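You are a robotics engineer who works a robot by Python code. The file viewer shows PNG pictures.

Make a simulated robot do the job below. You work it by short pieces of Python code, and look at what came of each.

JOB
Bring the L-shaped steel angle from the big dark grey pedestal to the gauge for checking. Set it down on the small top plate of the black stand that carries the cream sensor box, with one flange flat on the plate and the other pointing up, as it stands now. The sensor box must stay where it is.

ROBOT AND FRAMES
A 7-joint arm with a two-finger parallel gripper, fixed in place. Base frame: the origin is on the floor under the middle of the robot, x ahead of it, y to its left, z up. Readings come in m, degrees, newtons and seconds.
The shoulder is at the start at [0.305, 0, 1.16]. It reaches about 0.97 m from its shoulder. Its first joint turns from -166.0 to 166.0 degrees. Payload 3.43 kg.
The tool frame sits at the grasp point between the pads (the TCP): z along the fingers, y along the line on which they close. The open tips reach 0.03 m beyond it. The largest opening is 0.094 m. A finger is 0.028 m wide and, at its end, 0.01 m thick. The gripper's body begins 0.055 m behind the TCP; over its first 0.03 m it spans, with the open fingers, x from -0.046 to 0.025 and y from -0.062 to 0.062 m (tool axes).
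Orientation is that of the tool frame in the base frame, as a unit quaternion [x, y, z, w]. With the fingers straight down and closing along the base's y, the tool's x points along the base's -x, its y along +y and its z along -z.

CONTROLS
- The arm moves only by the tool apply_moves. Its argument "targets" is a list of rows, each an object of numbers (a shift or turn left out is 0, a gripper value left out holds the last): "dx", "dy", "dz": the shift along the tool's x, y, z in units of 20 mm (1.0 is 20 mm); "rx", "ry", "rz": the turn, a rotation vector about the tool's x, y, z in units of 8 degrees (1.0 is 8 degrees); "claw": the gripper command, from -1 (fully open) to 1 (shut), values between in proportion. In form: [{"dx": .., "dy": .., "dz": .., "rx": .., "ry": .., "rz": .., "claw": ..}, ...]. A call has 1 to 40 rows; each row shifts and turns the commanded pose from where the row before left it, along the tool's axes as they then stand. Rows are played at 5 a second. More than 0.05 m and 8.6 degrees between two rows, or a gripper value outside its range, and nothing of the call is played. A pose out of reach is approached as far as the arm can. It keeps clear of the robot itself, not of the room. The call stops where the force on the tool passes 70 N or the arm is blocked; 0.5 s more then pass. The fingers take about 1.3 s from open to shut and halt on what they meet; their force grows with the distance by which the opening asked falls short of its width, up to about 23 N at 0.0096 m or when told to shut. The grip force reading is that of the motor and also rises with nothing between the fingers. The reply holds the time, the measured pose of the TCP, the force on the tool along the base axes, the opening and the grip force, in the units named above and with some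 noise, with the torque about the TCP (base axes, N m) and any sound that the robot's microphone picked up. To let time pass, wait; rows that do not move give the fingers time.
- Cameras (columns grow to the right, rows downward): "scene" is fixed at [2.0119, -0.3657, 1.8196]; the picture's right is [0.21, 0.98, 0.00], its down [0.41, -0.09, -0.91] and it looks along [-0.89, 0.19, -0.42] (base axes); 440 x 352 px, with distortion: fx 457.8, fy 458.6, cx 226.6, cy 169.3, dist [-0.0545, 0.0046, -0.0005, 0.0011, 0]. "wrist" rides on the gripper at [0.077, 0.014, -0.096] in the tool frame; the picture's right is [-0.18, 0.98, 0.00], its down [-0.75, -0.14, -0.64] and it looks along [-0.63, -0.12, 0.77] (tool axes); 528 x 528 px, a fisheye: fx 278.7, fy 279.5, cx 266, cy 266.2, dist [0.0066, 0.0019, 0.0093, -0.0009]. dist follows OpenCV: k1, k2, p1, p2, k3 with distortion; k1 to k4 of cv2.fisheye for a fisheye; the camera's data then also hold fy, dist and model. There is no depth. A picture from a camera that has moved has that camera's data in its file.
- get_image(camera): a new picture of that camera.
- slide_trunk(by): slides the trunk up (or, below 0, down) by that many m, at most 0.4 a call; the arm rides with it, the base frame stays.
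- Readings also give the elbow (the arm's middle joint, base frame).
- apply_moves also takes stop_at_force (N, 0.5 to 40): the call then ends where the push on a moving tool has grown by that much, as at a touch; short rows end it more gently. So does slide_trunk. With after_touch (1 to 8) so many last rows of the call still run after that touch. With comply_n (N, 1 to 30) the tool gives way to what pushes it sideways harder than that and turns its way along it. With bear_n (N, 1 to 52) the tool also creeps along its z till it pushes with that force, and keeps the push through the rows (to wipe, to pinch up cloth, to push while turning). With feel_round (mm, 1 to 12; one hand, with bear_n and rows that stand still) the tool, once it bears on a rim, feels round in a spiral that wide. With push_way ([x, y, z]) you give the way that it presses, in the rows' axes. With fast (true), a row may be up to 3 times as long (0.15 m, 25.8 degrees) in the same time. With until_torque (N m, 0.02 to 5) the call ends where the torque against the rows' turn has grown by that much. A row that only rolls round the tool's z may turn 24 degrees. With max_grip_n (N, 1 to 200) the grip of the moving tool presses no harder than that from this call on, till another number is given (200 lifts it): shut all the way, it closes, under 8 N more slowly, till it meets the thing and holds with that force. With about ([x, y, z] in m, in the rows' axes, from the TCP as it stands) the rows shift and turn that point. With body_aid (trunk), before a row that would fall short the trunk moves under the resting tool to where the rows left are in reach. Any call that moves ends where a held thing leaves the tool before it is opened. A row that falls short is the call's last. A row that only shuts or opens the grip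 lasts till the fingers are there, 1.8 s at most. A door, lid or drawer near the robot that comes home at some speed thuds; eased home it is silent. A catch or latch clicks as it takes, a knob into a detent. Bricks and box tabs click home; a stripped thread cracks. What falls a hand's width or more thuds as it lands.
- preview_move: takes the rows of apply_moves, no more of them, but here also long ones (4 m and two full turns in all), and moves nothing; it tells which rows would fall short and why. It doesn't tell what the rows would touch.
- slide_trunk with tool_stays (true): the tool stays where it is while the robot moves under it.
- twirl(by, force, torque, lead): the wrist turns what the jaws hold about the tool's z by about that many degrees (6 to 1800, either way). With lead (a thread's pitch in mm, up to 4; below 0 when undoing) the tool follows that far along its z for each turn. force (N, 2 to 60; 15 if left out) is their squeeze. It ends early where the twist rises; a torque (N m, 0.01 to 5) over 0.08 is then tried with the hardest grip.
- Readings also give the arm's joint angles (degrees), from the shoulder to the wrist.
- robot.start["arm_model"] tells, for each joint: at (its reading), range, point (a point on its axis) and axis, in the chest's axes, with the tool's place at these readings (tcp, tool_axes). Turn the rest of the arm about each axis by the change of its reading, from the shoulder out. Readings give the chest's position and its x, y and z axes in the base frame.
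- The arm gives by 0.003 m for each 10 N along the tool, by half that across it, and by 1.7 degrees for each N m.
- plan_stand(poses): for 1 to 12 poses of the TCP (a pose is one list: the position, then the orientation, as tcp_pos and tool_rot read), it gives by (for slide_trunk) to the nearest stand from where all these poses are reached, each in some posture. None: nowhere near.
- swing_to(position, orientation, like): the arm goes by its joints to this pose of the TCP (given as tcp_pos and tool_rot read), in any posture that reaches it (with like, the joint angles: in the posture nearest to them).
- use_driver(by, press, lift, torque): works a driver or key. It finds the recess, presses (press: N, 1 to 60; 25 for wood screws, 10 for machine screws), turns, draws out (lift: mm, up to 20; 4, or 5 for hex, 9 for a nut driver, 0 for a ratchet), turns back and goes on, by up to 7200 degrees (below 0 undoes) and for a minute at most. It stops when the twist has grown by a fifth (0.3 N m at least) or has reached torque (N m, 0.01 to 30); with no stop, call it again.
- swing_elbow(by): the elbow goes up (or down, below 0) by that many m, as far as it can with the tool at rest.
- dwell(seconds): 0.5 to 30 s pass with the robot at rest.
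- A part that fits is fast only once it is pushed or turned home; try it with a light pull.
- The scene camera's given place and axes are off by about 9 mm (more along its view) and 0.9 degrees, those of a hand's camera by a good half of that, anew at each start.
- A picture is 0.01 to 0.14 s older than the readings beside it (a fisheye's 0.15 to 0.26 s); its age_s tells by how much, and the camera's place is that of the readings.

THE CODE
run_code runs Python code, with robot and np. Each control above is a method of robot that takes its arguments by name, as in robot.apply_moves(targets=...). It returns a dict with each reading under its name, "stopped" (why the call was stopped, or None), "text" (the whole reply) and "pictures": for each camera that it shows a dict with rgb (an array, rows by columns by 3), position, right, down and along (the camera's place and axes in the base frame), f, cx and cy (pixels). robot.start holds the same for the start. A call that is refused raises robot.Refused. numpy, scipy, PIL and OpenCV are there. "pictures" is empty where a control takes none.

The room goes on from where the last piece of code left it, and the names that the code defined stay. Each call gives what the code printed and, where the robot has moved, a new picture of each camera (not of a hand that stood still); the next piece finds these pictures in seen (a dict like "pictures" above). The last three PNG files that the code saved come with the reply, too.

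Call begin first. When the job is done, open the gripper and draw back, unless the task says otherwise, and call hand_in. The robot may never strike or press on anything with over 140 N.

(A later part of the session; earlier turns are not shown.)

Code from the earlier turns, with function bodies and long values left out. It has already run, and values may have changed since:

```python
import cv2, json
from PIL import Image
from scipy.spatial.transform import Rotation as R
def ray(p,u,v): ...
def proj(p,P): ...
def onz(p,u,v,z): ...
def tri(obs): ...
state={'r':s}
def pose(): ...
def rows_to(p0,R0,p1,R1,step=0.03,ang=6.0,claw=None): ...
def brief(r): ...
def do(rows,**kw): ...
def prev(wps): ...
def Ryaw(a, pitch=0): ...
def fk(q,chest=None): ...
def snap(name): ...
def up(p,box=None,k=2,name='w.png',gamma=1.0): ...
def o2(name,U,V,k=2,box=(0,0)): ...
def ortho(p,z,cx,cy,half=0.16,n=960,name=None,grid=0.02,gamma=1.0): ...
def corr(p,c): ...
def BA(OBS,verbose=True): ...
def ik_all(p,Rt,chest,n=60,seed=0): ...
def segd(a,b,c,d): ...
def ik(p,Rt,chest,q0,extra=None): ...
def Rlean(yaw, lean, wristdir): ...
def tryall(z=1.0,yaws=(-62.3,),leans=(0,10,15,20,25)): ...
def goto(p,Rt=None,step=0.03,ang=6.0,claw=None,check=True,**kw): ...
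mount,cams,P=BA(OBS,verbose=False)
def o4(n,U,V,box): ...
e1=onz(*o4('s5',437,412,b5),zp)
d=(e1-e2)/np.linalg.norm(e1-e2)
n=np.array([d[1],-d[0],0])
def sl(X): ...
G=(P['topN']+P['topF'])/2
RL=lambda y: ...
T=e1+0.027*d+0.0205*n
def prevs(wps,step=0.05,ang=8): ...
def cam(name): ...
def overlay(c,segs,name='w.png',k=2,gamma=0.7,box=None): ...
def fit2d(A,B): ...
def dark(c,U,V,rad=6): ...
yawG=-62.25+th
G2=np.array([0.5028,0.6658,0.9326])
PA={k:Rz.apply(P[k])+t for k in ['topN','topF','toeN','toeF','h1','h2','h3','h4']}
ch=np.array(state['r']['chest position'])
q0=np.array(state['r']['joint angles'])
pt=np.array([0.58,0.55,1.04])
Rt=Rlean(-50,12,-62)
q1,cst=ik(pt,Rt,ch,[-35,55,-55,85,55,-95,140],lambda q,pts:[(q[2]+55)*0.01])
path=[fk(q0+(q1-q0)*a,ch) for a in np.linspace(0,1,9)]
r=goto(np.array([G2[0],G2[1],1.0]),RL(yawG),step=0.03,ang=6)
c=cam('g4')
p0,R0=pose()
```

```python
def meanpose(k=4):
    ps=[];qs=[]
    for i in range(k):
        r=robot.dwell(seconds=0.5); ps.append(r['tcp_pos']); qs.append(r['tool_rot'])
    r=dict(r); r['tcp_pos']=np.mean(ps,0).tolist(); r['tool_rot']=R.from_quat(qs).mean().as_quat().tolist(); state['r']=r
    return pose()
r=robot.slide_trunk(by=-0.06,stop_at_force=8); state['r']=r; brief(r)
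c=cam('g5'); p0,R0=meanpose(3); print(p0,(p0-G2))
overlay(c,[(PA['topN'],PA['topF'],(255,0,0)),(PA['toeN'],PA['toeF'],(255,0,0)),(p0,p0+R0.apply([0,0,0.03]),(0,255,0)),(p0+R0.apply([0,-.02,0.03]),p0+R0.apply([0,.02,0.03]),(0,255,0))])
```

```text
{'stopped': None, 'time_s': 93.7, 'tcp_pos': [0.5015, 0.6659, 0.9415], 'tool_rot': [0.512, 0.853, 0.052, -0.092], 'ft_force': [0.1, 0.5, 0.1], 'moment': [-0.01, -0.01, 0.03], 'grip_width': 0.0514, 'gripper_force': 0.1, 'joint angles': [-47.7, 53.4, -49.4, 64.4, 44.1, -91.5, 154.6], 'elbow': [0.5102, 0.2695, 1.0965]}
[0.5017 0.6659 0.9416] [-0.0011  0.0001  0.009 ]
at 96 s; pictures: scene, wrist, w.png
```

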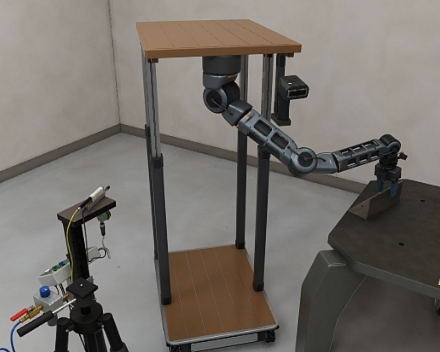

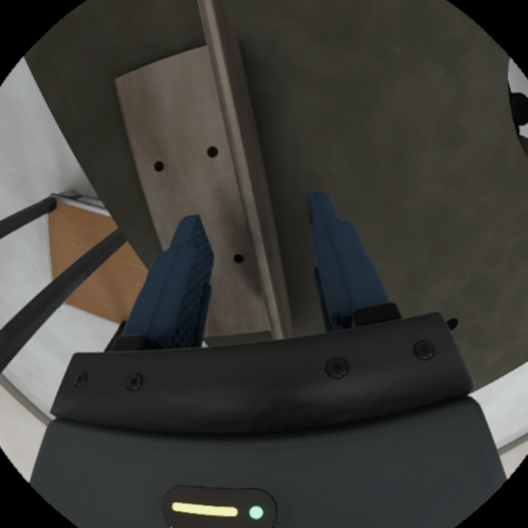

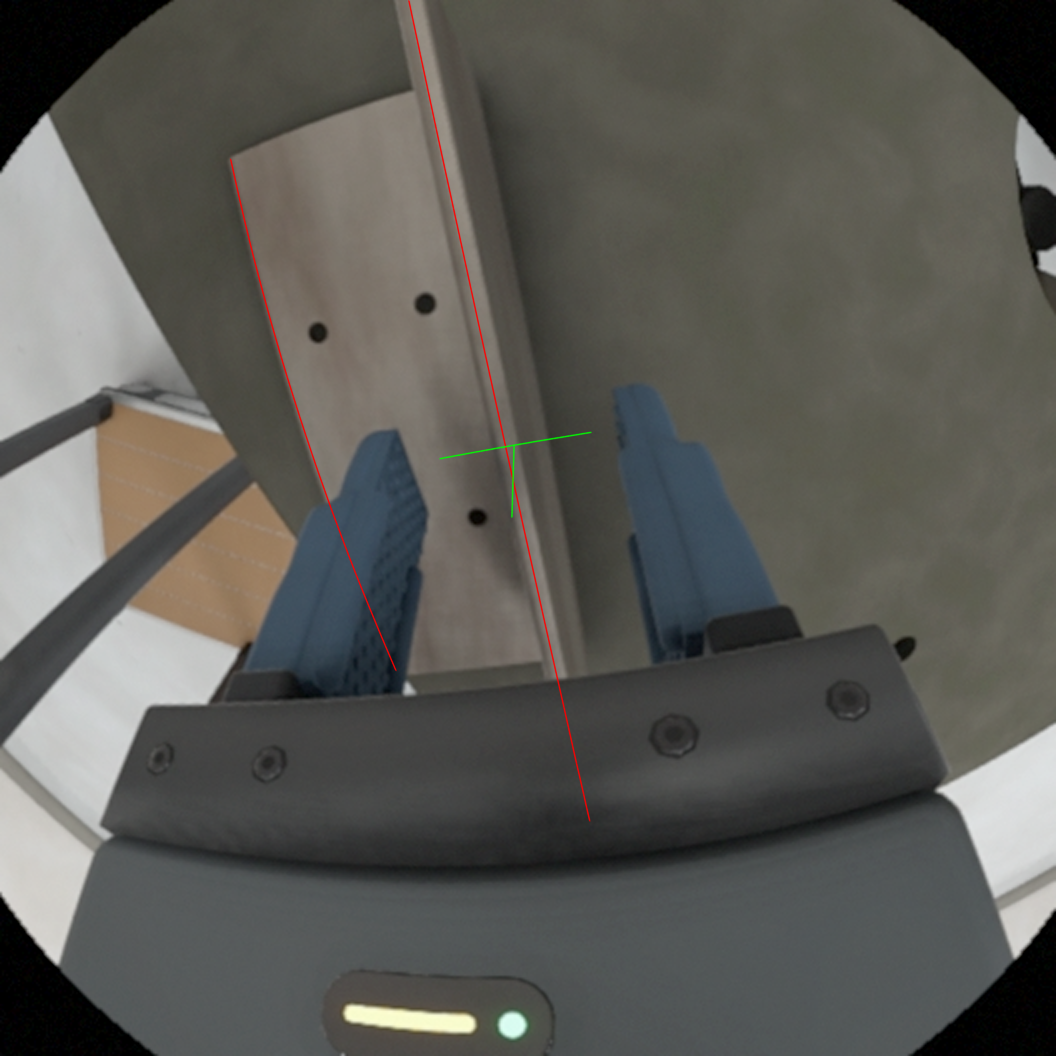

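```python
r=robot.slide_trunk(by=-0.044,stop_at_force=8); state['r']=r; brief(r)
p0,R0=meanpose(2); print(p0,(p0-G2))
if not r['stopped']:
    r=do([dict(claw=0.7)]); 
    r=do([dict(claw=1.0),dict(claw=1.0),dict(claw=1.0),dict(claw=1.0)]); print(r['text'])
c=cam('g6'); p0,R0=meanpose(3); print(p0,state['r']['text'])
overlay(c,[(PA['topN'],PA['topF'],(255,0,0)),(PA['toeN'],PA['toeF'],(255,0,0))])
```

```text
{'stopped': None, 'time_s': 99.1, 'tcp_pos': [0.5036, 0.6665, 0.8983], 'tool_rot': [0.512, 0.853, 0.052, -0.092], 'ft_force': [0.1, -0.3, -0.4], 'moment': [0.0, -0.04, 0.04], 'grip_width': 0.0514, 'gripper_force': 0.1, 'joint angles': [-47.5, 53.7, -49.6, 64.4, 44.4, -91.5, 154.7], 'elbow': [0.5127, 0.2684, 1.0515]}
[0.5034 0.6666 0.8981] [ 0.0006  0.0008 -0.0345]
{'stopped': None, 'time_s': 101.0, 'tcp_pos': [0.5023, 0.6661, 0.8968], 'tool_rot': [0.512, 0.853, 0.051, -0.093], 'ft_force': [0.6, 0.3, 1.3], 'moment': [-0.01, -0.01, 0.0], 'grip_width': 0.0147, 'gripper_force': 0.0, 'joint angles': [-47.6, 53.7, -49.6, 64.2, 44.4, -91.5, 154.7], 'elbow': [0.5129, 0.2697, 1.0513]}
{'stopped': None, 'time_s': 102.4, 'tcp_pos': [0.5025, 0.666, 0.8968], 'tool_rot': [0.511, 0.853, 0.052, -0.087], 'ft_force': [0.3, -1.0, 0.0], 'moment': [0.02, -0.09, 0.0], 'grip_width': 0.0109, 'gripper_force': 23.1, 'joint angles': [-47.7, 53.8, -49.8, 64.3, 44.1, -91.7, 154.8], 'elbow': [0.5107, 0.2689, 1.0561]}
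time_s: 102.4
tcp_pos: [0.5025, 0.666, 0.8968]
tool_rot: [0.511, 0.853, 0.052, -0.087]
ft_force: [0.3, -1.0, 0.0]
mean force: [0.55, -0.51, 0.23]
moment: [0.02, -0.09, 0.0]
grip_width: 0.0109
gripper_force: 23.1
joint angles: [-47.7, 53.8, -49.8, 64.3, 44.1, -91.7, 154.8]
elbow: [0.5107, 0.2689, 1.0561]
joints allow a turn about the tool's z of: [20.0, 0.0]
trunk travel left (down, up): [-0.386, 0.104]
chest position: [0.3064, 0.0016, 1.2708]
chest axes: [[1.0, 0.0, -0.0014], [0.0, 1.0, -0.0012], [0.0014, 0.0012, 1.0]]
[0.5025 0.666  0.8968] time_s: 104.5
tcp_pos: [0.5025, 0.666, 0.8968]
tool_rot: [0.511, 0.853, 0.052, -0.087]
ft_force: [1.9, -0.8, 0.5]
mean force: [1.61, -0.9, 0.02]
moment: [-0.01, -0.07, 0.0]
grip_width: 0.0109
gripper_force: 22.9
joint angles: [-47.7, 53.8, -49.8, 64.3, 44.1, -91.7, 154.8]
elbow: [0.5107, 0.2689, 1.0561]
trunk travel left (down, up): [-0.386, 0.104]
chest position: [0.3064, 0.0016, 1.2708]
chest axes: [[1.0, 0.0, -0.0014], [0.0, 1.0, -0.0012], [0.0014, 0.0012, 1.0]]
at 104 s; pictures: scene, wrist, w.png
```

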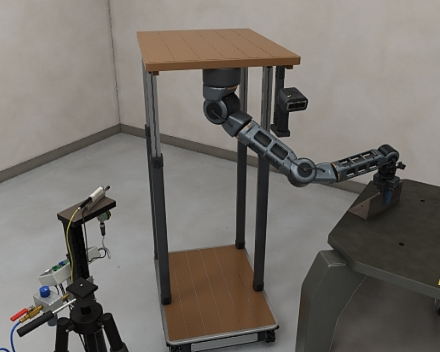

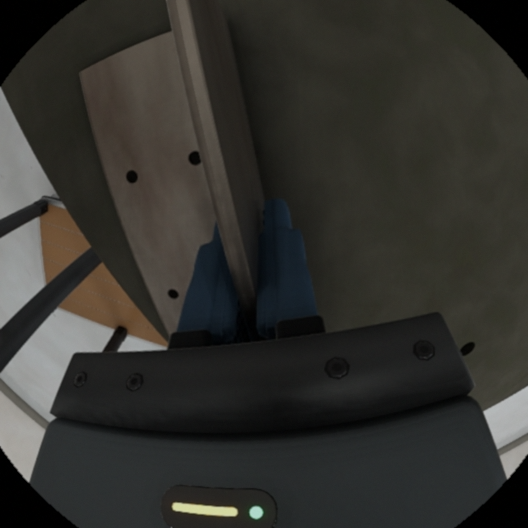

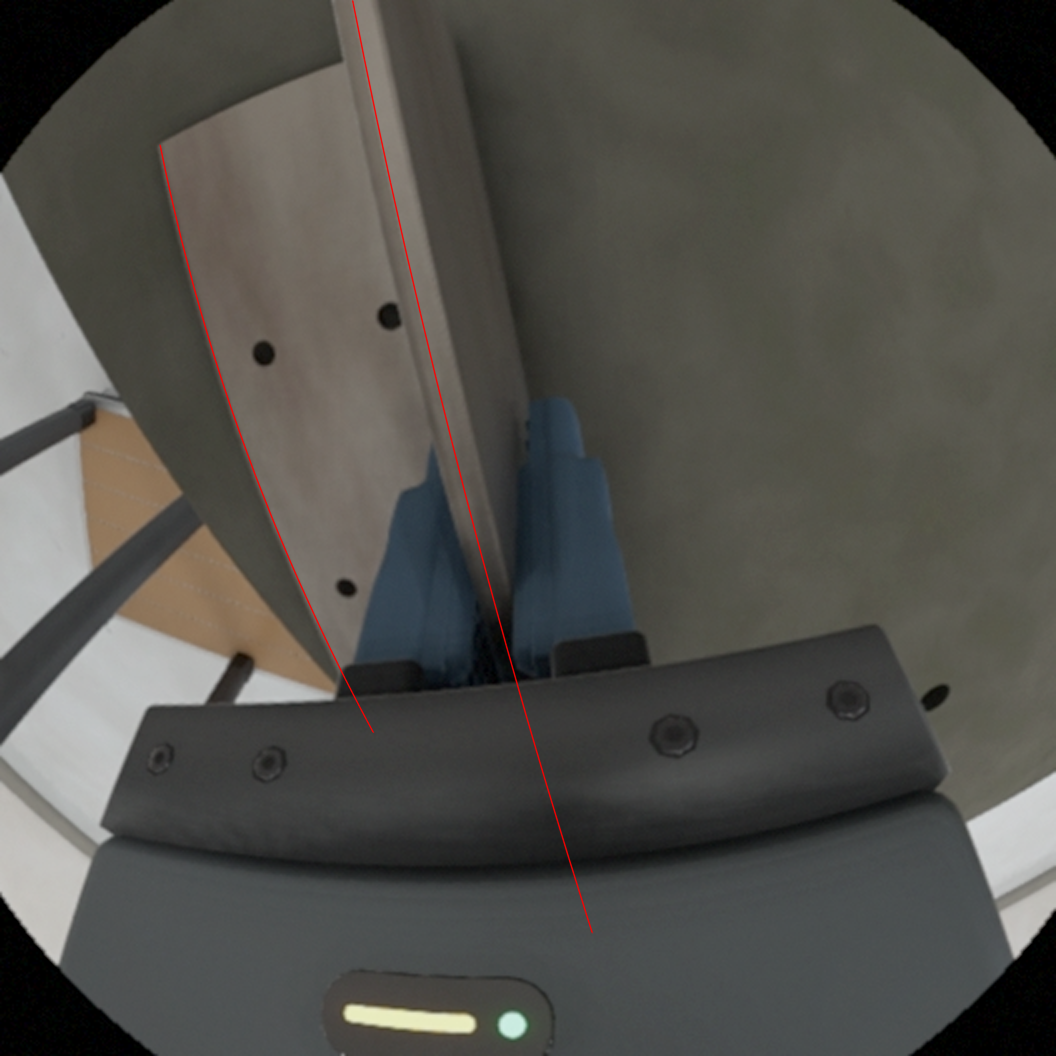

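```python
Pg,Rg=p0.copy(),R0
cg=c
r=robot.slide_trunk(by=0.01); state['r']=r; brief(r)
r=robot.dwell(seconds=0.6); print(r['text'])
r=robot.slide_trunk(by=0.015); state['r']=r; brief(r)
c=cam('l1'); p0,R0=meanpose(2); print(state['r']['text'])
Image.fromarray(np.hstack([cv2.resize((255*(x['rgb'][0:360,40:340]/255.)**0.7).astype(np.uint8),None,fx=2,fy=2,interpolation=cv2.INTER_CUBIC) for x in (cg,c)])).save('a.png')
```

```text
{'stopped': None, 'time_s': 105.2, 'tcp_pos': [0.5026, 0.6663, 0.8982], 'tool_rot': [0.511, 0.853, 0.054, -0.089], 'ft_force': [0.7, 1.2, -20.3], 'moment': [0.07, -0.13, -0.02], 'grip_width': 0.0108, 'gripper_force': 23.3, 'joint angles': [-47.6, 53.2, -49.9, 64.4, 43.7, -91.1, 154.8], 'elbow': [0.5119, 0.2695, 1.0587]}
time_s: 105.8
tcp_pos: [0.5025, 0.6664, 0.9005]
tool_rot: [0.511, 0.853, 0.054, -0.091]
ft_force: [-1.4, 0.0, -19.8]
mean force: [-0.43, -0.09, -19.71]
moment: [0.18, -0.19, 0.03]
grip_width: 0.011
gripper_force: 22.5
joint angles: [-47.6, 53.3, -49.7, 64.5, 43.9, -91.1, 154.7]
elbow: [0.512, 0.2676, 1.0584]
trunk travel left (down, up): [-0.396, 0.094]
chest position: [0.3067, 0.002, 1.2774]
chest axes: [[1.0, 0.0, -0.0017], [0.0, 1.0, -0.0019], [0.0017, 0.0019, 1.0]]
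{'stopped': None, 'time_s': 106.7, 'tcp_pos': [0.5028, 0.665, 0.9152], 'tool_rot': [0.511, 0.853, 0.055, -0.091], 'ft_force': [1.7, 0.4, -20.2], 'moment': [0.19, -0.15, -0.01], 'grip_width': 0.0108, 'gripper_force': 23.1, 'joint angles': [-47.4, 53.2, -49.8, 64.6, 43.8, -91.0, 154.8], 'elbow': [0.5134, 0.2679, 1.0726]}
time_s: 108.3
tcp_pos: [0.5028, 0.665, 0.9155]
tool_rot: [0.511, 0.853, 0.054, -0.091]
ft_force: [2.5, 0.9, -18.0]
mean force: [2.26, 0.13, -18.49]
moment: [0.17, -0.13, -0.02]
grip_width: 0.0109
gripper_force: 22.9
joint angles: [-47.5, 53.3, -49.8, 64.5, 43.9, -91.1, 154.8]
elbow: [0.5134, 0.2679, 1.0726]
trunk travel left (down, up): [-0.411, 0.079]
chest position: [0.3067, 0.0023, 1.2922]
chest axes: [[1.0, 0.0, -0.0017], [0.0, 1.0, -0.0019], [0.0017, 0.0019, 1.0]]
at 108 s; pictures: scene, wrist, a.png
```

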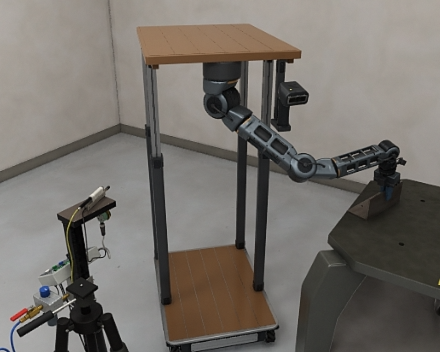

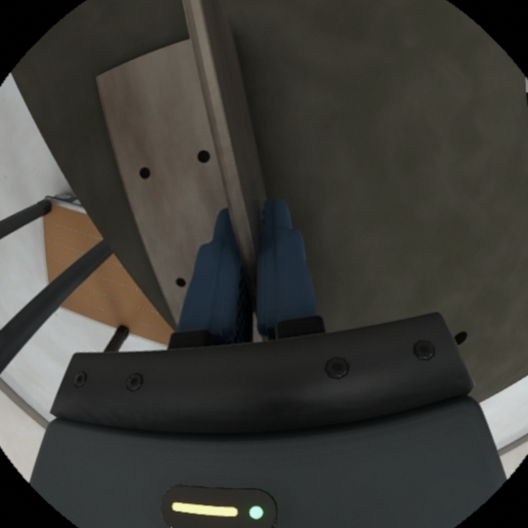

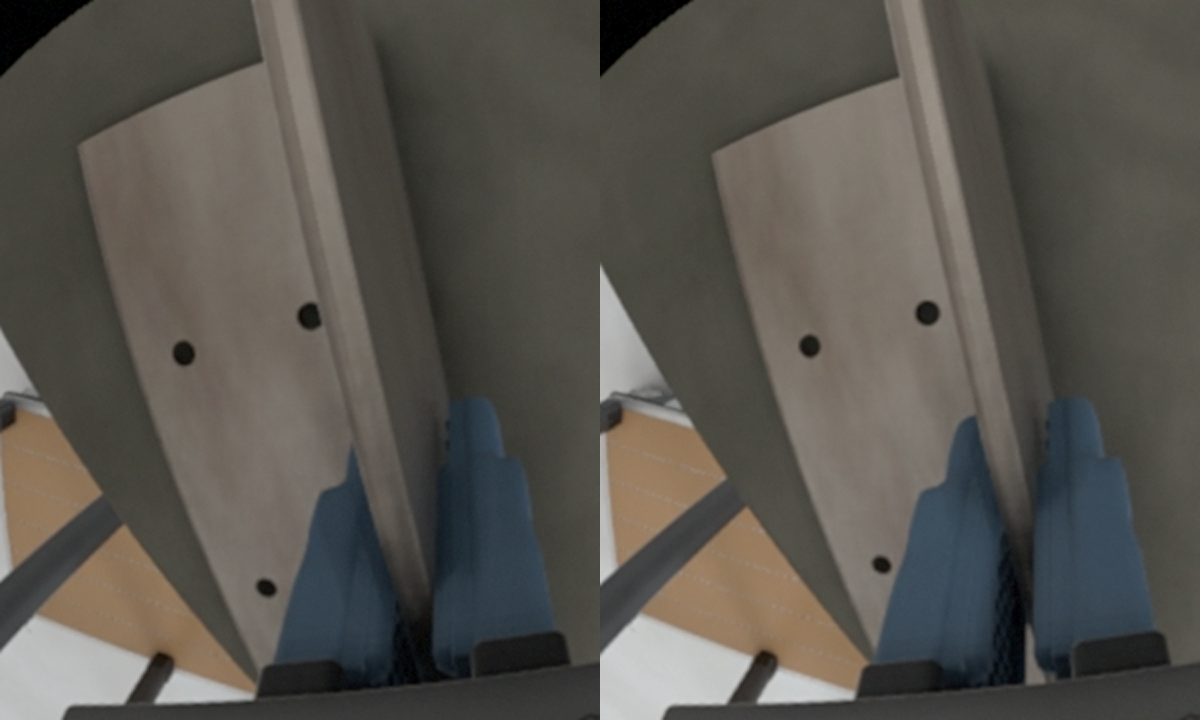

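```python
overlay(c,[(PA['topN'],PA['topF'],(255,0,0)),(PA['toeN'],PA['toeF'],(255,0,0))]+[(PA[k]-[.004,0,0],PA[k]+[.004,0,0],(0,255,0)) for k in ['h1','h2','h3','h4']]+[(PA[k]-[0,.004,0],PA[k]+[0,.004,0],(0,255,0)) for k in ['h1','h2','h3','h4']])
for cc,uvs in ((cg,{'h1':(346,587),'h3':(264,353)}),(c,{'h1':(361,565),'h3':(289,346),'h4':(408,313)})):
    for k,uv in uvs.items(): print(k,onz(cc,*dark(cc,*uv,rad=7),0.8374)-PA[k])
r=robot.dwell(seconds=2); print(r['text'])
```

```text
h1 [-0.0002  0.0004 -0.0001]
h3 [ 0.     -0.     -0.0001]
h1 [-0.0002 -0.0019 -0.0001]
h3 [-0.0001 -0.0018 -0.0001]
h4 [ 0.     -0.0016  0.0005]
time_s: 110.3
tcp_pos: [0.5027, 0.665, 0.9154]
tool_rot: [0.511, 0.853, 0.054, -0.091]
ft_force: [1.4, 0.9, -18.0]
mean force: [1.69, 0.68, -18.32]
moment: [0.17, -0.1, 0.01]
grip_width: 0.0109
gripper_force: 23.0
joint angles: [-47.5, 53.3, -49.8, 64.5, 43.9, -91.1, 154.8]
elbow: [0.5134, 0.2679, 1.0726]
trunk travel left (down, up): [-0.411, 0.079]
chest position: [0.3067, 0.0023, 1.2922]
chest axes: [[1.0, 0.0, -0.0017], [0.0, 1.0, -0.0019], [0.0017, 0.0019, 1.0]]
at 110 s; pictures: scene, wrist, w.png
```

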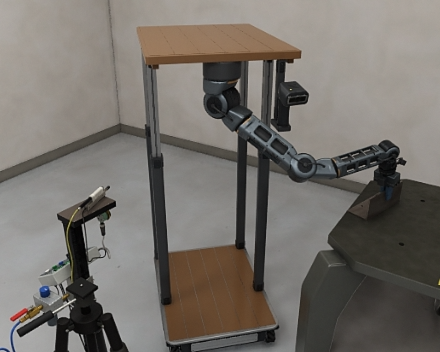

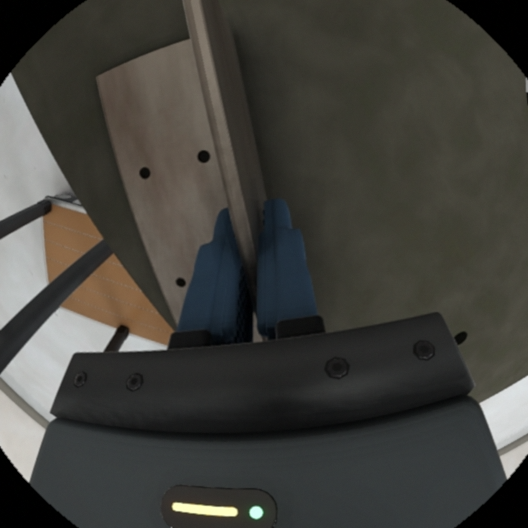

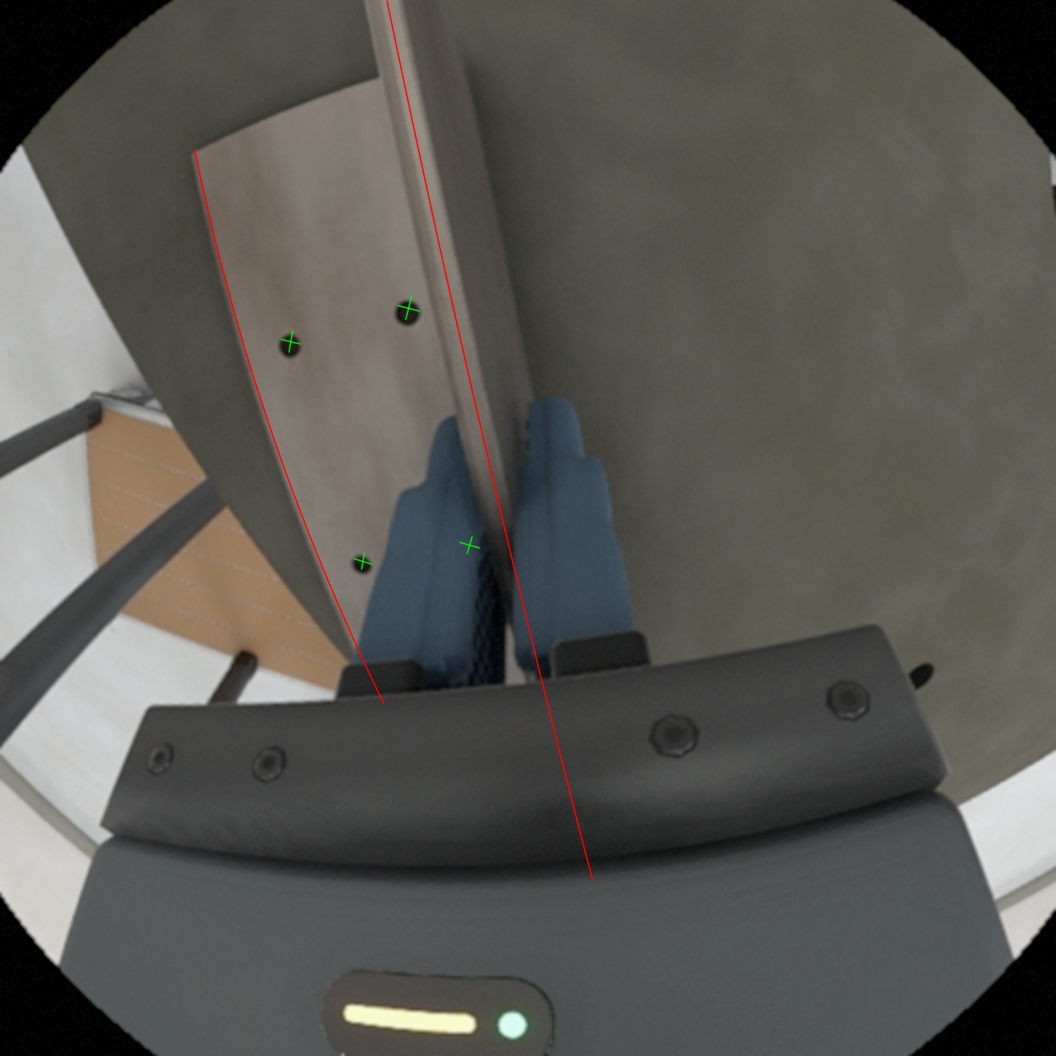

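```python
def rel_rows(dp=(0,0,0),rv=(0,0,0),about=None,n=1,start=None):
    p0,R0=start if start is not None else pose()
    dp=np.array(dp,float); rv=np.radians(np.array(rv,float)); c0=p0 if about is None else np.array(about,float)
    rows=[]; pp,RR=p0,R0
    for i in range(1,n+1):
        Q=R.from_rotvec(rv*i/n); pn=c0+Q.apply(p0-c0)+dp*i/n; Rn=Q*R0
        rows+=rows_to(pp,RR,pn,Rn,0.049,8.5); pp,RR=pn,Rn
    return rows
def FM(k=3):
    F=[];M=[];ps=[];qs=[]
    for i in range(k):
        r=robot.dwell(seconds=0.5); F.append(r.get('mean force',r['ft_force'])); M.append(r['moment']); ps.append(r['tcp_pos']); qs.append(r['tool_rot'])
    state['r']=r
    return np.mean(F,0),np.mean(M,0)
ua=PA['topN']-PA['topF']; ua[2]=0; ua/=np.linalg.norm(ua)   # along, toward near end
ta=np.array([ua[1],-ua[0],0])  # heel->toe
print(ua,ta)
toe=(PA['toeN']+PA['toeF'])/2; toe[2]=0.830
def weigh():
    F,M=FM(); p0,R0=pose()
    Mt=(M+np.cross(p0-toe,F))@ua
    print('F',F,'M',M,'about toe',Mt.round(3),'tool y',R0.apply([0,1,0]),p0,state['r']['grip_width'])
weigh()
for i in range(2):
    r=do(rel_rows(dp=(0,0,-0.0015 if i==0 else 0),rv=ua*2.0,about=toe,n=2)); weigh()
c=cam('l2'); up(c,gamma=0.7)
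```

```text
[ 0.474  -0.8805  0.    ] [-0.8805 -0.474   0.    ]
F [  1.71     0.88   -18.2867] M [ 0.1167 -0.1133  0.0233] about toe -1.806 tool y [ 0.8817  0.4719 -0.0009] [0.5027 0.665  0.9154] 0.0109
{'stopped': None, 'time_s': 112.5, 'tcp_pos': [0.4995, 0.6663, 0.9175], 'tool_rot': [0.51, 0.854, 0.066, -0.082], 'ft_force': [0.3, 2.1, -17.0], 'moment': [-0.11, 0.05, -0.02], 'grip_width': 0.0109, 'gripper_force': 23.0, 'joint angles': [-47.2, 52.8, -50.5, 66.5, 42.5, -91.3, 155.7], 'elbow': [0.5102, 0.2645, 1.0727]}
F [  0.2367   1.87   -16.5967] M [-0.06    0.0567 -0.02  ] about toe -1.77 tool y [0.8814 0.4715 0.0274] [0.4997 0.6662 0.9174] 0.0109
{'stopped': None, 'time_s': 114.6, 'tcp_pos': [0.4971, 0.6629, 0.9223], 'tool_rot': [0.509, 0.854, 0.083, -0.073], 'ft_force': [1.1, 0.3, -16.6], 'moment': [-0.01, 0.15, 0.0], 'grip_width': 0.0109, 'gripper_force': 23.2, 'joint angles': [-46.5, 52.1, -51.3, 69.3, 40.5, -91.6, 157.1], 'elbow': [0.5111, 0.2622, 1.0661]}
F [  1.6267  -0.7867 -16.42  ] M [-0.09    0.1133  0.0467] about toe -1.757 tool y [0.8801 0.47   0.067 ] [0.497  0.6632 0.9222] 0.0109
at 117 s; pictures: scene, wrist, w.png
```

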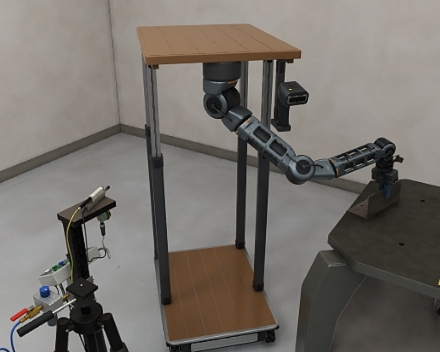

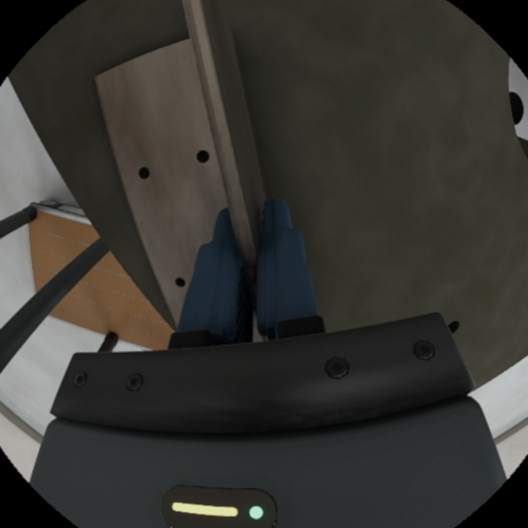

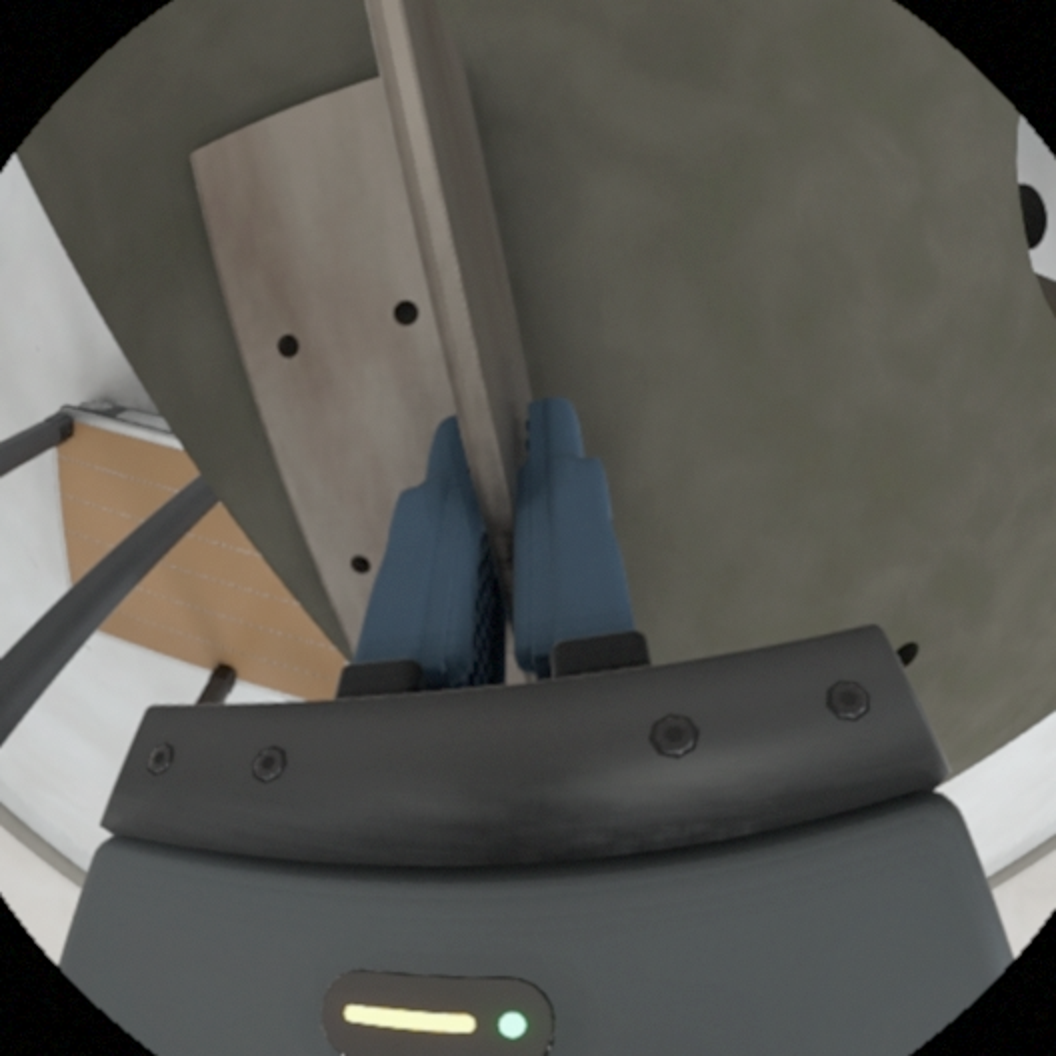

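```python
ortho(cams['a1'],0.83,0.6,0.66,half=0.36,name='a.png',grid=0.05,gamma=0.7)
ortho(cams['a4'],0.83,0.6,0.66,half=0.36,name='b.png',grid=0.05,gamma=0.7)
# finger profile: rays of the wrist camera cut with the finger's front plane (tool x=+0.014)
p0,R0=pose()
def ontool(c,U,V,axis=0,val=0.014):
    o,dd=ray(*o2(c,U,V)); o=R0.inv().apply(o-p0); dd=R0.inv().apply(dd); return o+dd*(val-o[axis])/dd[axis]
for uv in [(530,402),(566,398),(578,412),(584,456),(603,463),(620,540),(634,628),(648,634),(553,645),(652,662),(880,627),(516,640),(520,480)]: print(uv,ontool(c,*uv).round(4))
def grasp_pose(heel,psi,th,b=0.057,a=0.0032):
    # heel: middle of the heel line; psi: azimuth of the outer side; th: heel-down tilt
    h=np.array([np.cos(np.radians(psi)),np.sin(np.radians(psi)),0]); ax=np.array([-h[1],h[0],0])
    Q=R.from_rotvec(ax*np.radians(th))
    return np.array(heel)+Q.apply(-h*a+np.array([0,0,b])),Q*Ryaw(psi-90)
for psi in (178,208,238):
  for zc in (1.15,1.27):
    ch=np.array([0.307,0,zc]); q=np.array([-20,85,-90,80,85,-85,0.]); print(psi,zc)
    for th in (0,25,50,65):
        pp,RR=grasp_pose((0.62,0.60,0.83+(0.05 if th>50 else 0)),psi,th)
        q,cs=ik(pp,RR,ch,q,lambda q,pts:[(q[2]+90)*0.01]); print('  ',th,q.round(0),fk(q,ch)[2][3].round(2),cs<1e-6)
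for zc in (1.2,1.3):
    ch=np.array([0.307,0,zc]); q=np.array([110,90,-90,80,85,-85,0.]); print('stand',zc)
    for th,tt in ((65,0.072),(45,0.072),(25,0.04),(0,0.018)):
        pp,RR=grasp_pose(e1+0.035*d+tt*n+[0,0,0.05 if th>50 else 0],62.6,th)
        q,cs=ik(pp,RR,ch,q,lambda q,pts:[(q[2]+90)*0.01]); print('  ',th,q.round(0),fk(q,ch)[2][3].round(2),cs<1e-6)
```

```text
(530, 402) [0.014  0.0045 0.0255]
(566, 398) [0.014  0.013  0.0244]
(578, 412) [0.014  0.0152 0.0164]
(584, 456) [ 0.014  0.015 -0.002]
(603, 463) [ 0.014   0.0183 -0.0055]
(620, 540) [ 0.014   0.0186 -0.0278]
(634, 628) [ 0.014   0.0182 -0.0458]
(648, 634) [ 0.014   0.0199 -0.0472]
(553, 645) [ 0.014   0.0072 -0.0468]
(652, 662) [ 0.014   0.0197 -0.0518]
(880, 627) [ 0.014   0.0511 -0.0532]
(516, 640) [ 0.014   0.0022 -0.0451]
(520, 480) [ 0.014   0.0024 -0.0067]
178 1.15
   0 [-31.  84. -90.  66.  85. -88.   9.] [0.63 0.24 1.11] True
   25 [-35.  81. -90.  77.  58. -98.  23.] [0.61 0.26 1.09] True
   50 [ -41.   73.  -90.   79.   29. -112.   25.] [0.57 0.28 1.03] True
   65 [ -43.   79.  -98.   82.   28. -115.   29.] [0.57 0.29 1.07] False
178 1.27
   0 [-34.  73. -90.  58.  76. -81.   5.] [0.6  0.25 1.16] True
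   25 [-37.  69. -90.  69.  47. -91.  21.] [0.58 0.26 1.13] True
   50 [ -44.   62.  -90.   68.   19. -103.   25.] [0.53 0.28 1.08] True
   65 [ -47.   61.  -90.   68.    5. -112.   24.] [0.52 0.28 1.08] True
208 1.15
   0 [-32.  84. -90.  65.  85. -88. -21.] [0.63 0.24 1.11] True
   25 [-26.  79. -90.  89.  54. -89.  -2.] [0.64 0.21 1.08] True
   50 [-26.  66. -90. 101.  17. -98.   1.] [0.62 0.19 0.99] True
   65 [ -26.   63.  -90.  105.   -2. -103.   -1.] [0.61 0.19 0.97] True
208 1.27
   0 [-34.  73. -90.  58.  76. -81. -25.] [0.6  0.25 1.16] True
   25 [-27.  66. -90.  82.  41. -84.  -6.] [0.61 0.2  1.11] True
   50 [-26.  52. -90.  91.   2. -89.  -1.] [0.57 0.17 1.02] True
   65 [-25.  47. -90.  95. -17. -92.  -3.] [0.56 0.16 1.  ] True
238 1.15
   0 [-32.  84. -90.  65.  85. -88. -51.] [0.63 0.24 1.11] True
   25 [-19.  78. -90.  94.  58. -77. -33.] [0.67 0.16 1.07] True
   50 [-10.  62. -90. 110.  20. -74. -27.] [0.65 0.1  0.96] True
   65 [ -6.  56. -90. 116.   2. -71. -27.] [0.63 0.07 0.92] True
238 1.27
   0 [-34.  73. -90.  58.  76. -81. -55.] [0.6  0.25 1.16] True
   25 [-19.  64. -90.  87.  44. -73. -38.] [0.63 0.16 1.09] True
   50 [ -8.  45. -90. 100.   7. -64. -36.] [0.58 0.08 0.99] True
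   65 [ -2.  36. -90. 106. -11. -57. -37.] [0.54 0.05 0.95] True
stand 1.2
   65 [ 113.   73.  -90.  110.    8. -114.    5.] [ 0.19 -0.37  1.08] True
   45 [ 115.   78.  -90.  105.   35. -104.   10.] [ 0.18 -0.37  1.12] True
   25 [116.  87. -90. 100.  63. -96.  11.] [ 0.17 -0.38  1.18] True
   0 [115.  91. -90.  86.  90. -90.  -2.] [ 0.17 -0.38  1.2 ] True
stand 1.3
   65 [ 114.   56.  -90.  105.   -9. -107.   -1.] [ 0.2  -0.32  1.08] True
   45 [ 115.   63.  -90.  100.   19. -101.    5.] [ 0.19 -0.34  1.12] True
   25 [116.  73. -90.  97.  48. -96.   7.] [ 0.17 -0.36  1.18] True
   0 [115.  79. -90.  84.  79. -89.  -4.] [ 0.17 -0.37  1.22] True
at 117 s; pictures: a.png, b.png
```

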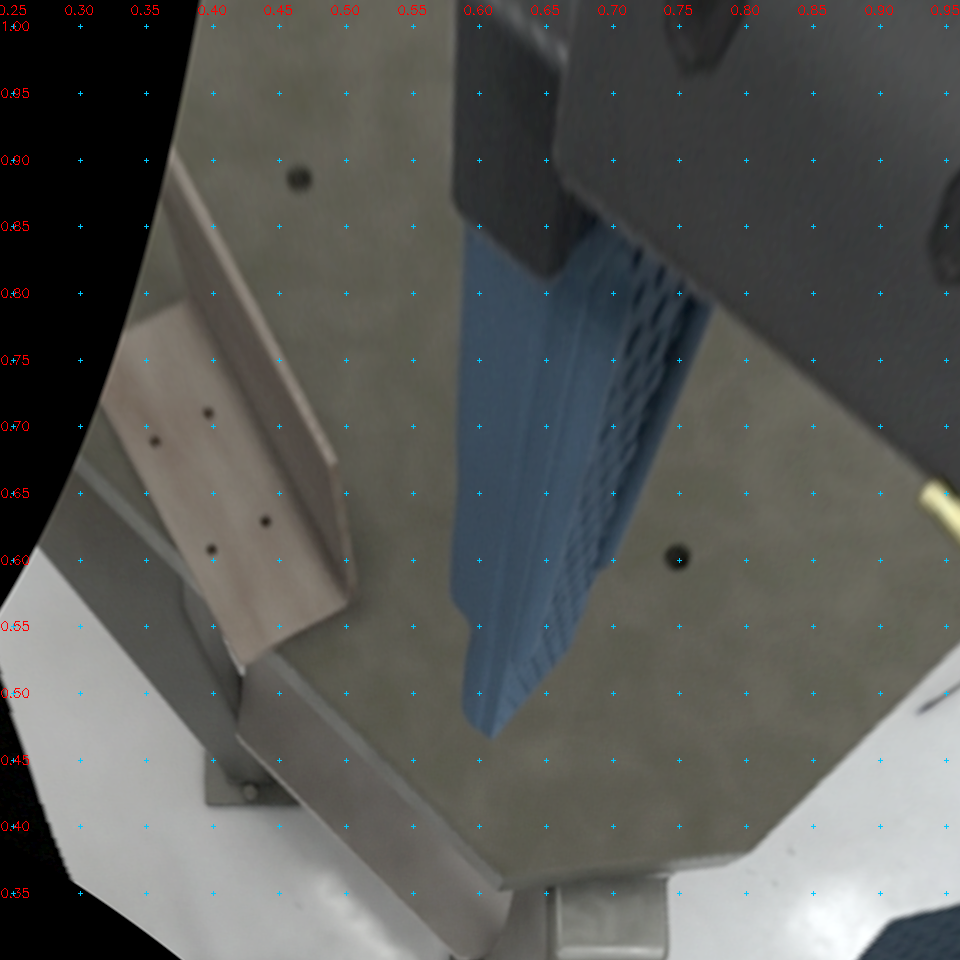

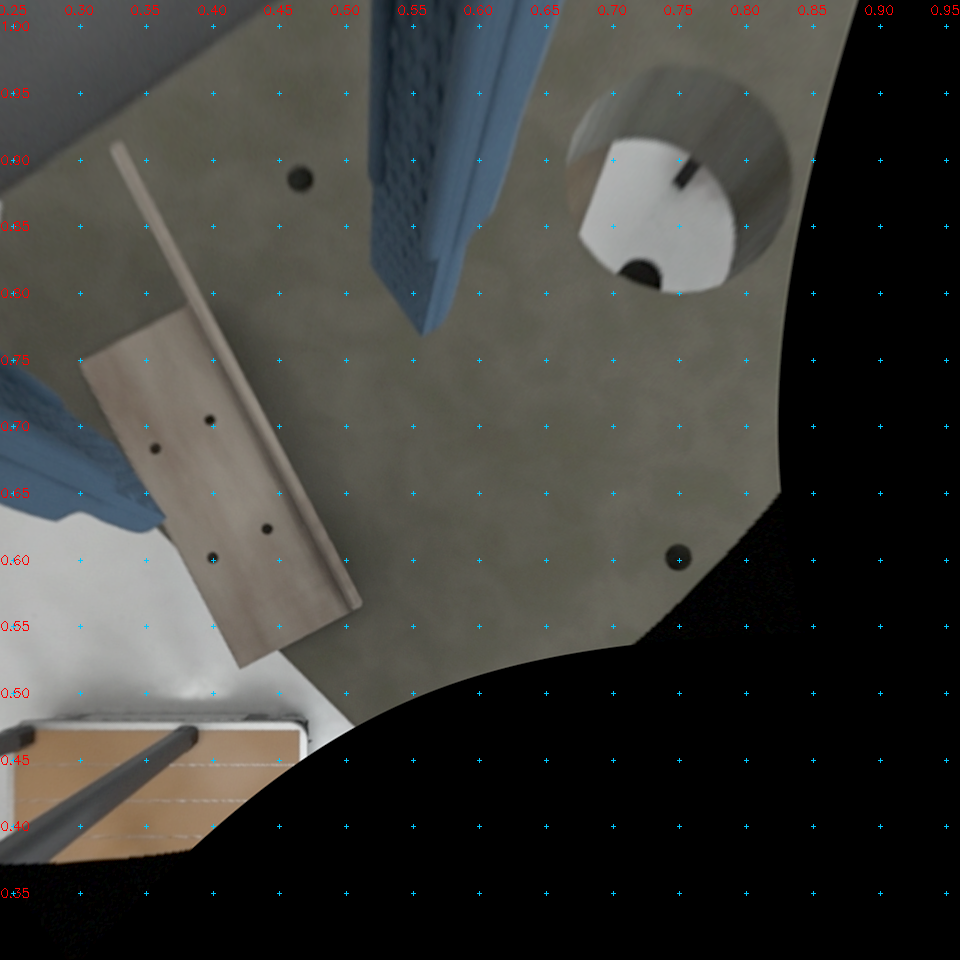

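```python
r=do(rel_rows(rv=-ua*1.5,about=toe,n=2))
p0,R0=pose()
rows=rel_rows(dp=(0.12,-0.085,0),rv=(0,0,30),n=15)
print(robot.preview_move(targets=rows)['text'])
r=do(rows[:5]); print(FM(1))
r=do(rows[5:10]); print(FM(1))
r=do(rows[10:]); print(FM(1))
c=cam('m1'); up(c,gamma=0.7)
```

```text
{'stopped': None, 'time_s': 117.3, 'tcp_pos': [0.4998, 0.6639, 0.9182], 'tool_rot': [0.509, 0.854, 0.067, -0.081], 'ft_force': [3.5, 0.3, -17.5], 'moment': [0.04, 0.03, 0.01], 'grip_width': 0.0109, 'gripper_force': 23.3, 'joint angles': [-47.1, 52.6, -50.4, 67.0, 42.1, -91.5, 155.9], 'elbow': [0.5146, 0.2641, 1.0703]}
every row is in reach
{'stopped': None, 'time_s': 118.9, 'tcp_pos': [0.5371, 0.6353, 0.9195], 'tool_rot': [0.44, 0.892, 0.06, -0.086], 'ft_force': [-2.4, 1.9, -15.2], 'moment': [-0.23, 0.21, -0.4], 'grip_width': 0.0112, 'gripper_force': 23.1, 'joint angles': [-41.6, 51.8, -50.9, 69.4, 44.7, -93.5, 143.6], 'elbow': [0.5337, 0.2408, 1.0643]}
(array([ -1.88,   1.81, -15.49]), array([-0.27,  0.31, -0.44]))
{'stopped': None, 'time_s': 120.8, 'tcp_pos': [0.5797, 0.6067, 0.9258], 'tool_rot': [0.359, 0.927, 0.056, -0.091], 'ft_force': [-0.6, -0.1, -15.9], 'moment': [0.0, 0.21, -0.19], 'grip_width': 0.0108, 'gripper_force': 23.0, 'joint angles': [-35.7, 52.2, -52.8, 71.0, 48.3, -95.1, 130.4], 'elbow': [0.5566, 0.2182, 1.0664]}
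(array([ -0.73,   1.79, -16.16]), array([-0.05,  0.13, -0.22]))
{'stopped': None, 'time_s': 122.7, 'tcp_pos': [0.6182, 0.578, 0.9261], 'tool_rot': [0.274, 0.956, 0.044, -0.094], 'ft_force': [-2.8, 0.2, -16.7], 'moment': [-0.19, 0.15, -0.31], 'grip_width': 0.0109, 'gripper_force': 22.9, 'joint angles': [-31.3, 52.9, -53.4, 70.1, 51.1, -97.1, 116.2], 'elbow': [0.5727, 0.1995, 1.0718]}
(array([ -2.07,   0.79, -16.94]), array([-0.14,  0.14, -0.25]))
at 124 s; pictures: scene, wrist, w.png
```

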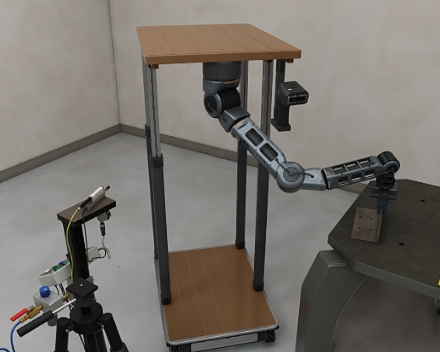

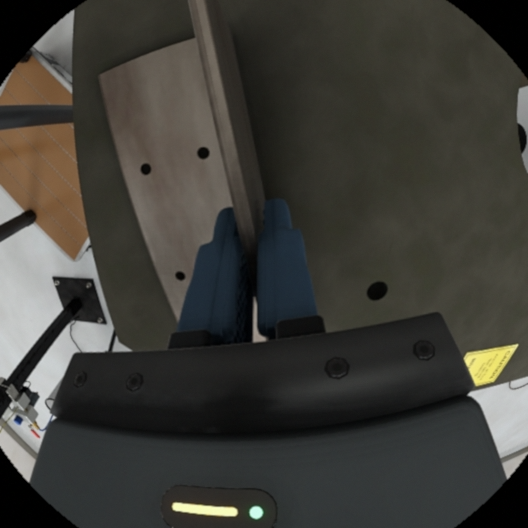

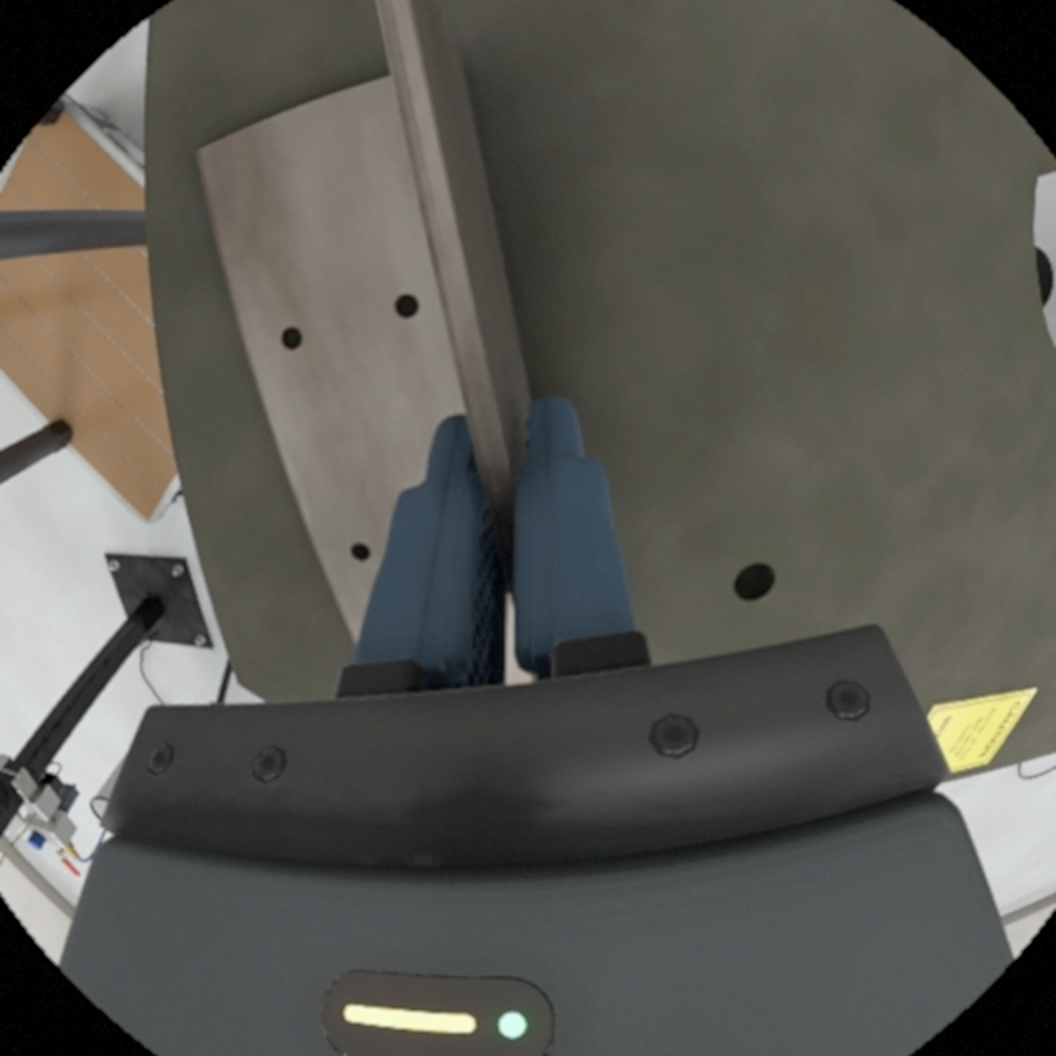

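```python
# model of the angle: X along it, Y to its outer side, Z up, origin at the middle of the heel
ux=(P['topN']-P['topF']+P['toeN']-P['toeF']); ux[2]=0; ux/=np.linalg.norm(ux); uy=np.array([-ux[1],ux[0],0])
org=G+uy*0.0032; org[2]=0.8305
M0=np.stack([ux,uy,[0,0,1]],1)
MOD={k:M0.T@(P[k]-org) for k in ['h1','h2','h3','h4','toeN','toeF','topN','topF']}
for k in MOD: print(k,MOD[k])
p0,R0=pose(); ty=R0.apply([0,1,0]); print('tilt',np.degrees(np.arcsin(ty[2])))
h=np.array([ty[0],ty[1],0]); h/=np.linalg.norm(h); ua=np.array([h[1],-h[0],0])
toe=p0-h*0.099; toe[2]=0.83
r=do(rel_rows(rv=-ua*np.degrees(np.arcsin(ty[2])),about=toe,n=2)); print(FM(1))
r=do(rel_rows(dp=(0,0,-0.004),n=2)); print(FM(1))
r=do([dict(claw=0.3)]); print(FM(1))
c=cam('m2'); up(c,gamma=0.7)
```

```text
h1 [ 0.0455 -0.0805  0.007 ]
h2 [ 0.0456 -0.0353  0.0071]
h3 [-0.0449 -0.0804  0.007 ]
h4 [-0.0449 -0.0354  0.0064]
toeN [ 0.1276 -0.1017  0.0028]
toeF [-0.1277 -0.1015  0.0043]
topN [ 0.1271 -0.0031  0.1031]
topF [-0.1271 -0.0033  0.101 ]
tilt 1.9789533973686726
{'stopped': None, 'time_s': 124.5, 'tcp_pos': [0.6226, 0.5809, 0.9238], 'tool_rot': [0.274, 0.956, 0.029, -0.096], 'ft_force': [-1.7, -1.5, -15.3], 'moment': [-0.07, 0.1, 0.0], 'grip_width': 0.0108, 'gripper_force': 22.9, 'joint angles': [-32.6, 54.1, -53.0, 66.6, 52.0, -97.4, 115.1], 'elbow': [0.573, 0.2091, 1.0765]}
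(array([ -0.8 ,  -1.69, -13.54]), array([-0.05,  0.03,  0.01]))
{'stopped': None, 'time_s': 125.5, 'tcp_pos': [0.6226, 0.581, 0.9238], 'tool_rot': [0.274, 0.956, 0.03, -0.096], 'ft_force': [1.1, 1.2, -3.7], 'moment': [-0.16, 0.01, -0.05], 'grip_width': 0.0108, 'gripper_force': 22.9, 'joint angles': [-32.6, 54.1, -52.9, 66.6, 52.0, -97.4, 115.1], 'elbow': [0.573, 0.2091, 1.0765]}
(array([ 2.15,  1.46, -2.6 ]), array([-0.12,  0.01, -0.01]))
{'stopped': None, 'time_s': 127.7, 'tcp_pos': [0.6215, 0.581, 0.9239], 'tool_rot': [0.274, 0.956, 0.029, -0.096], 'ft_force': [0.2, 0.0, 0.2], 'moment': [0.0, -0.01, 0.0], 'grip_width': 0.0328, 'gripper_force': 0.1, 'joint angles': [-32.8, 54.2, -52.7, 66.3, 52.0, -97.5, 115.0], 'elbow': [0.5695, 0.2125, 1.079]}
(array([-0.48,  0.41, -0.17]), array([0.03, 0.  , 0.03]))
at 129 s; pictures: scene, wrist, w.png
```

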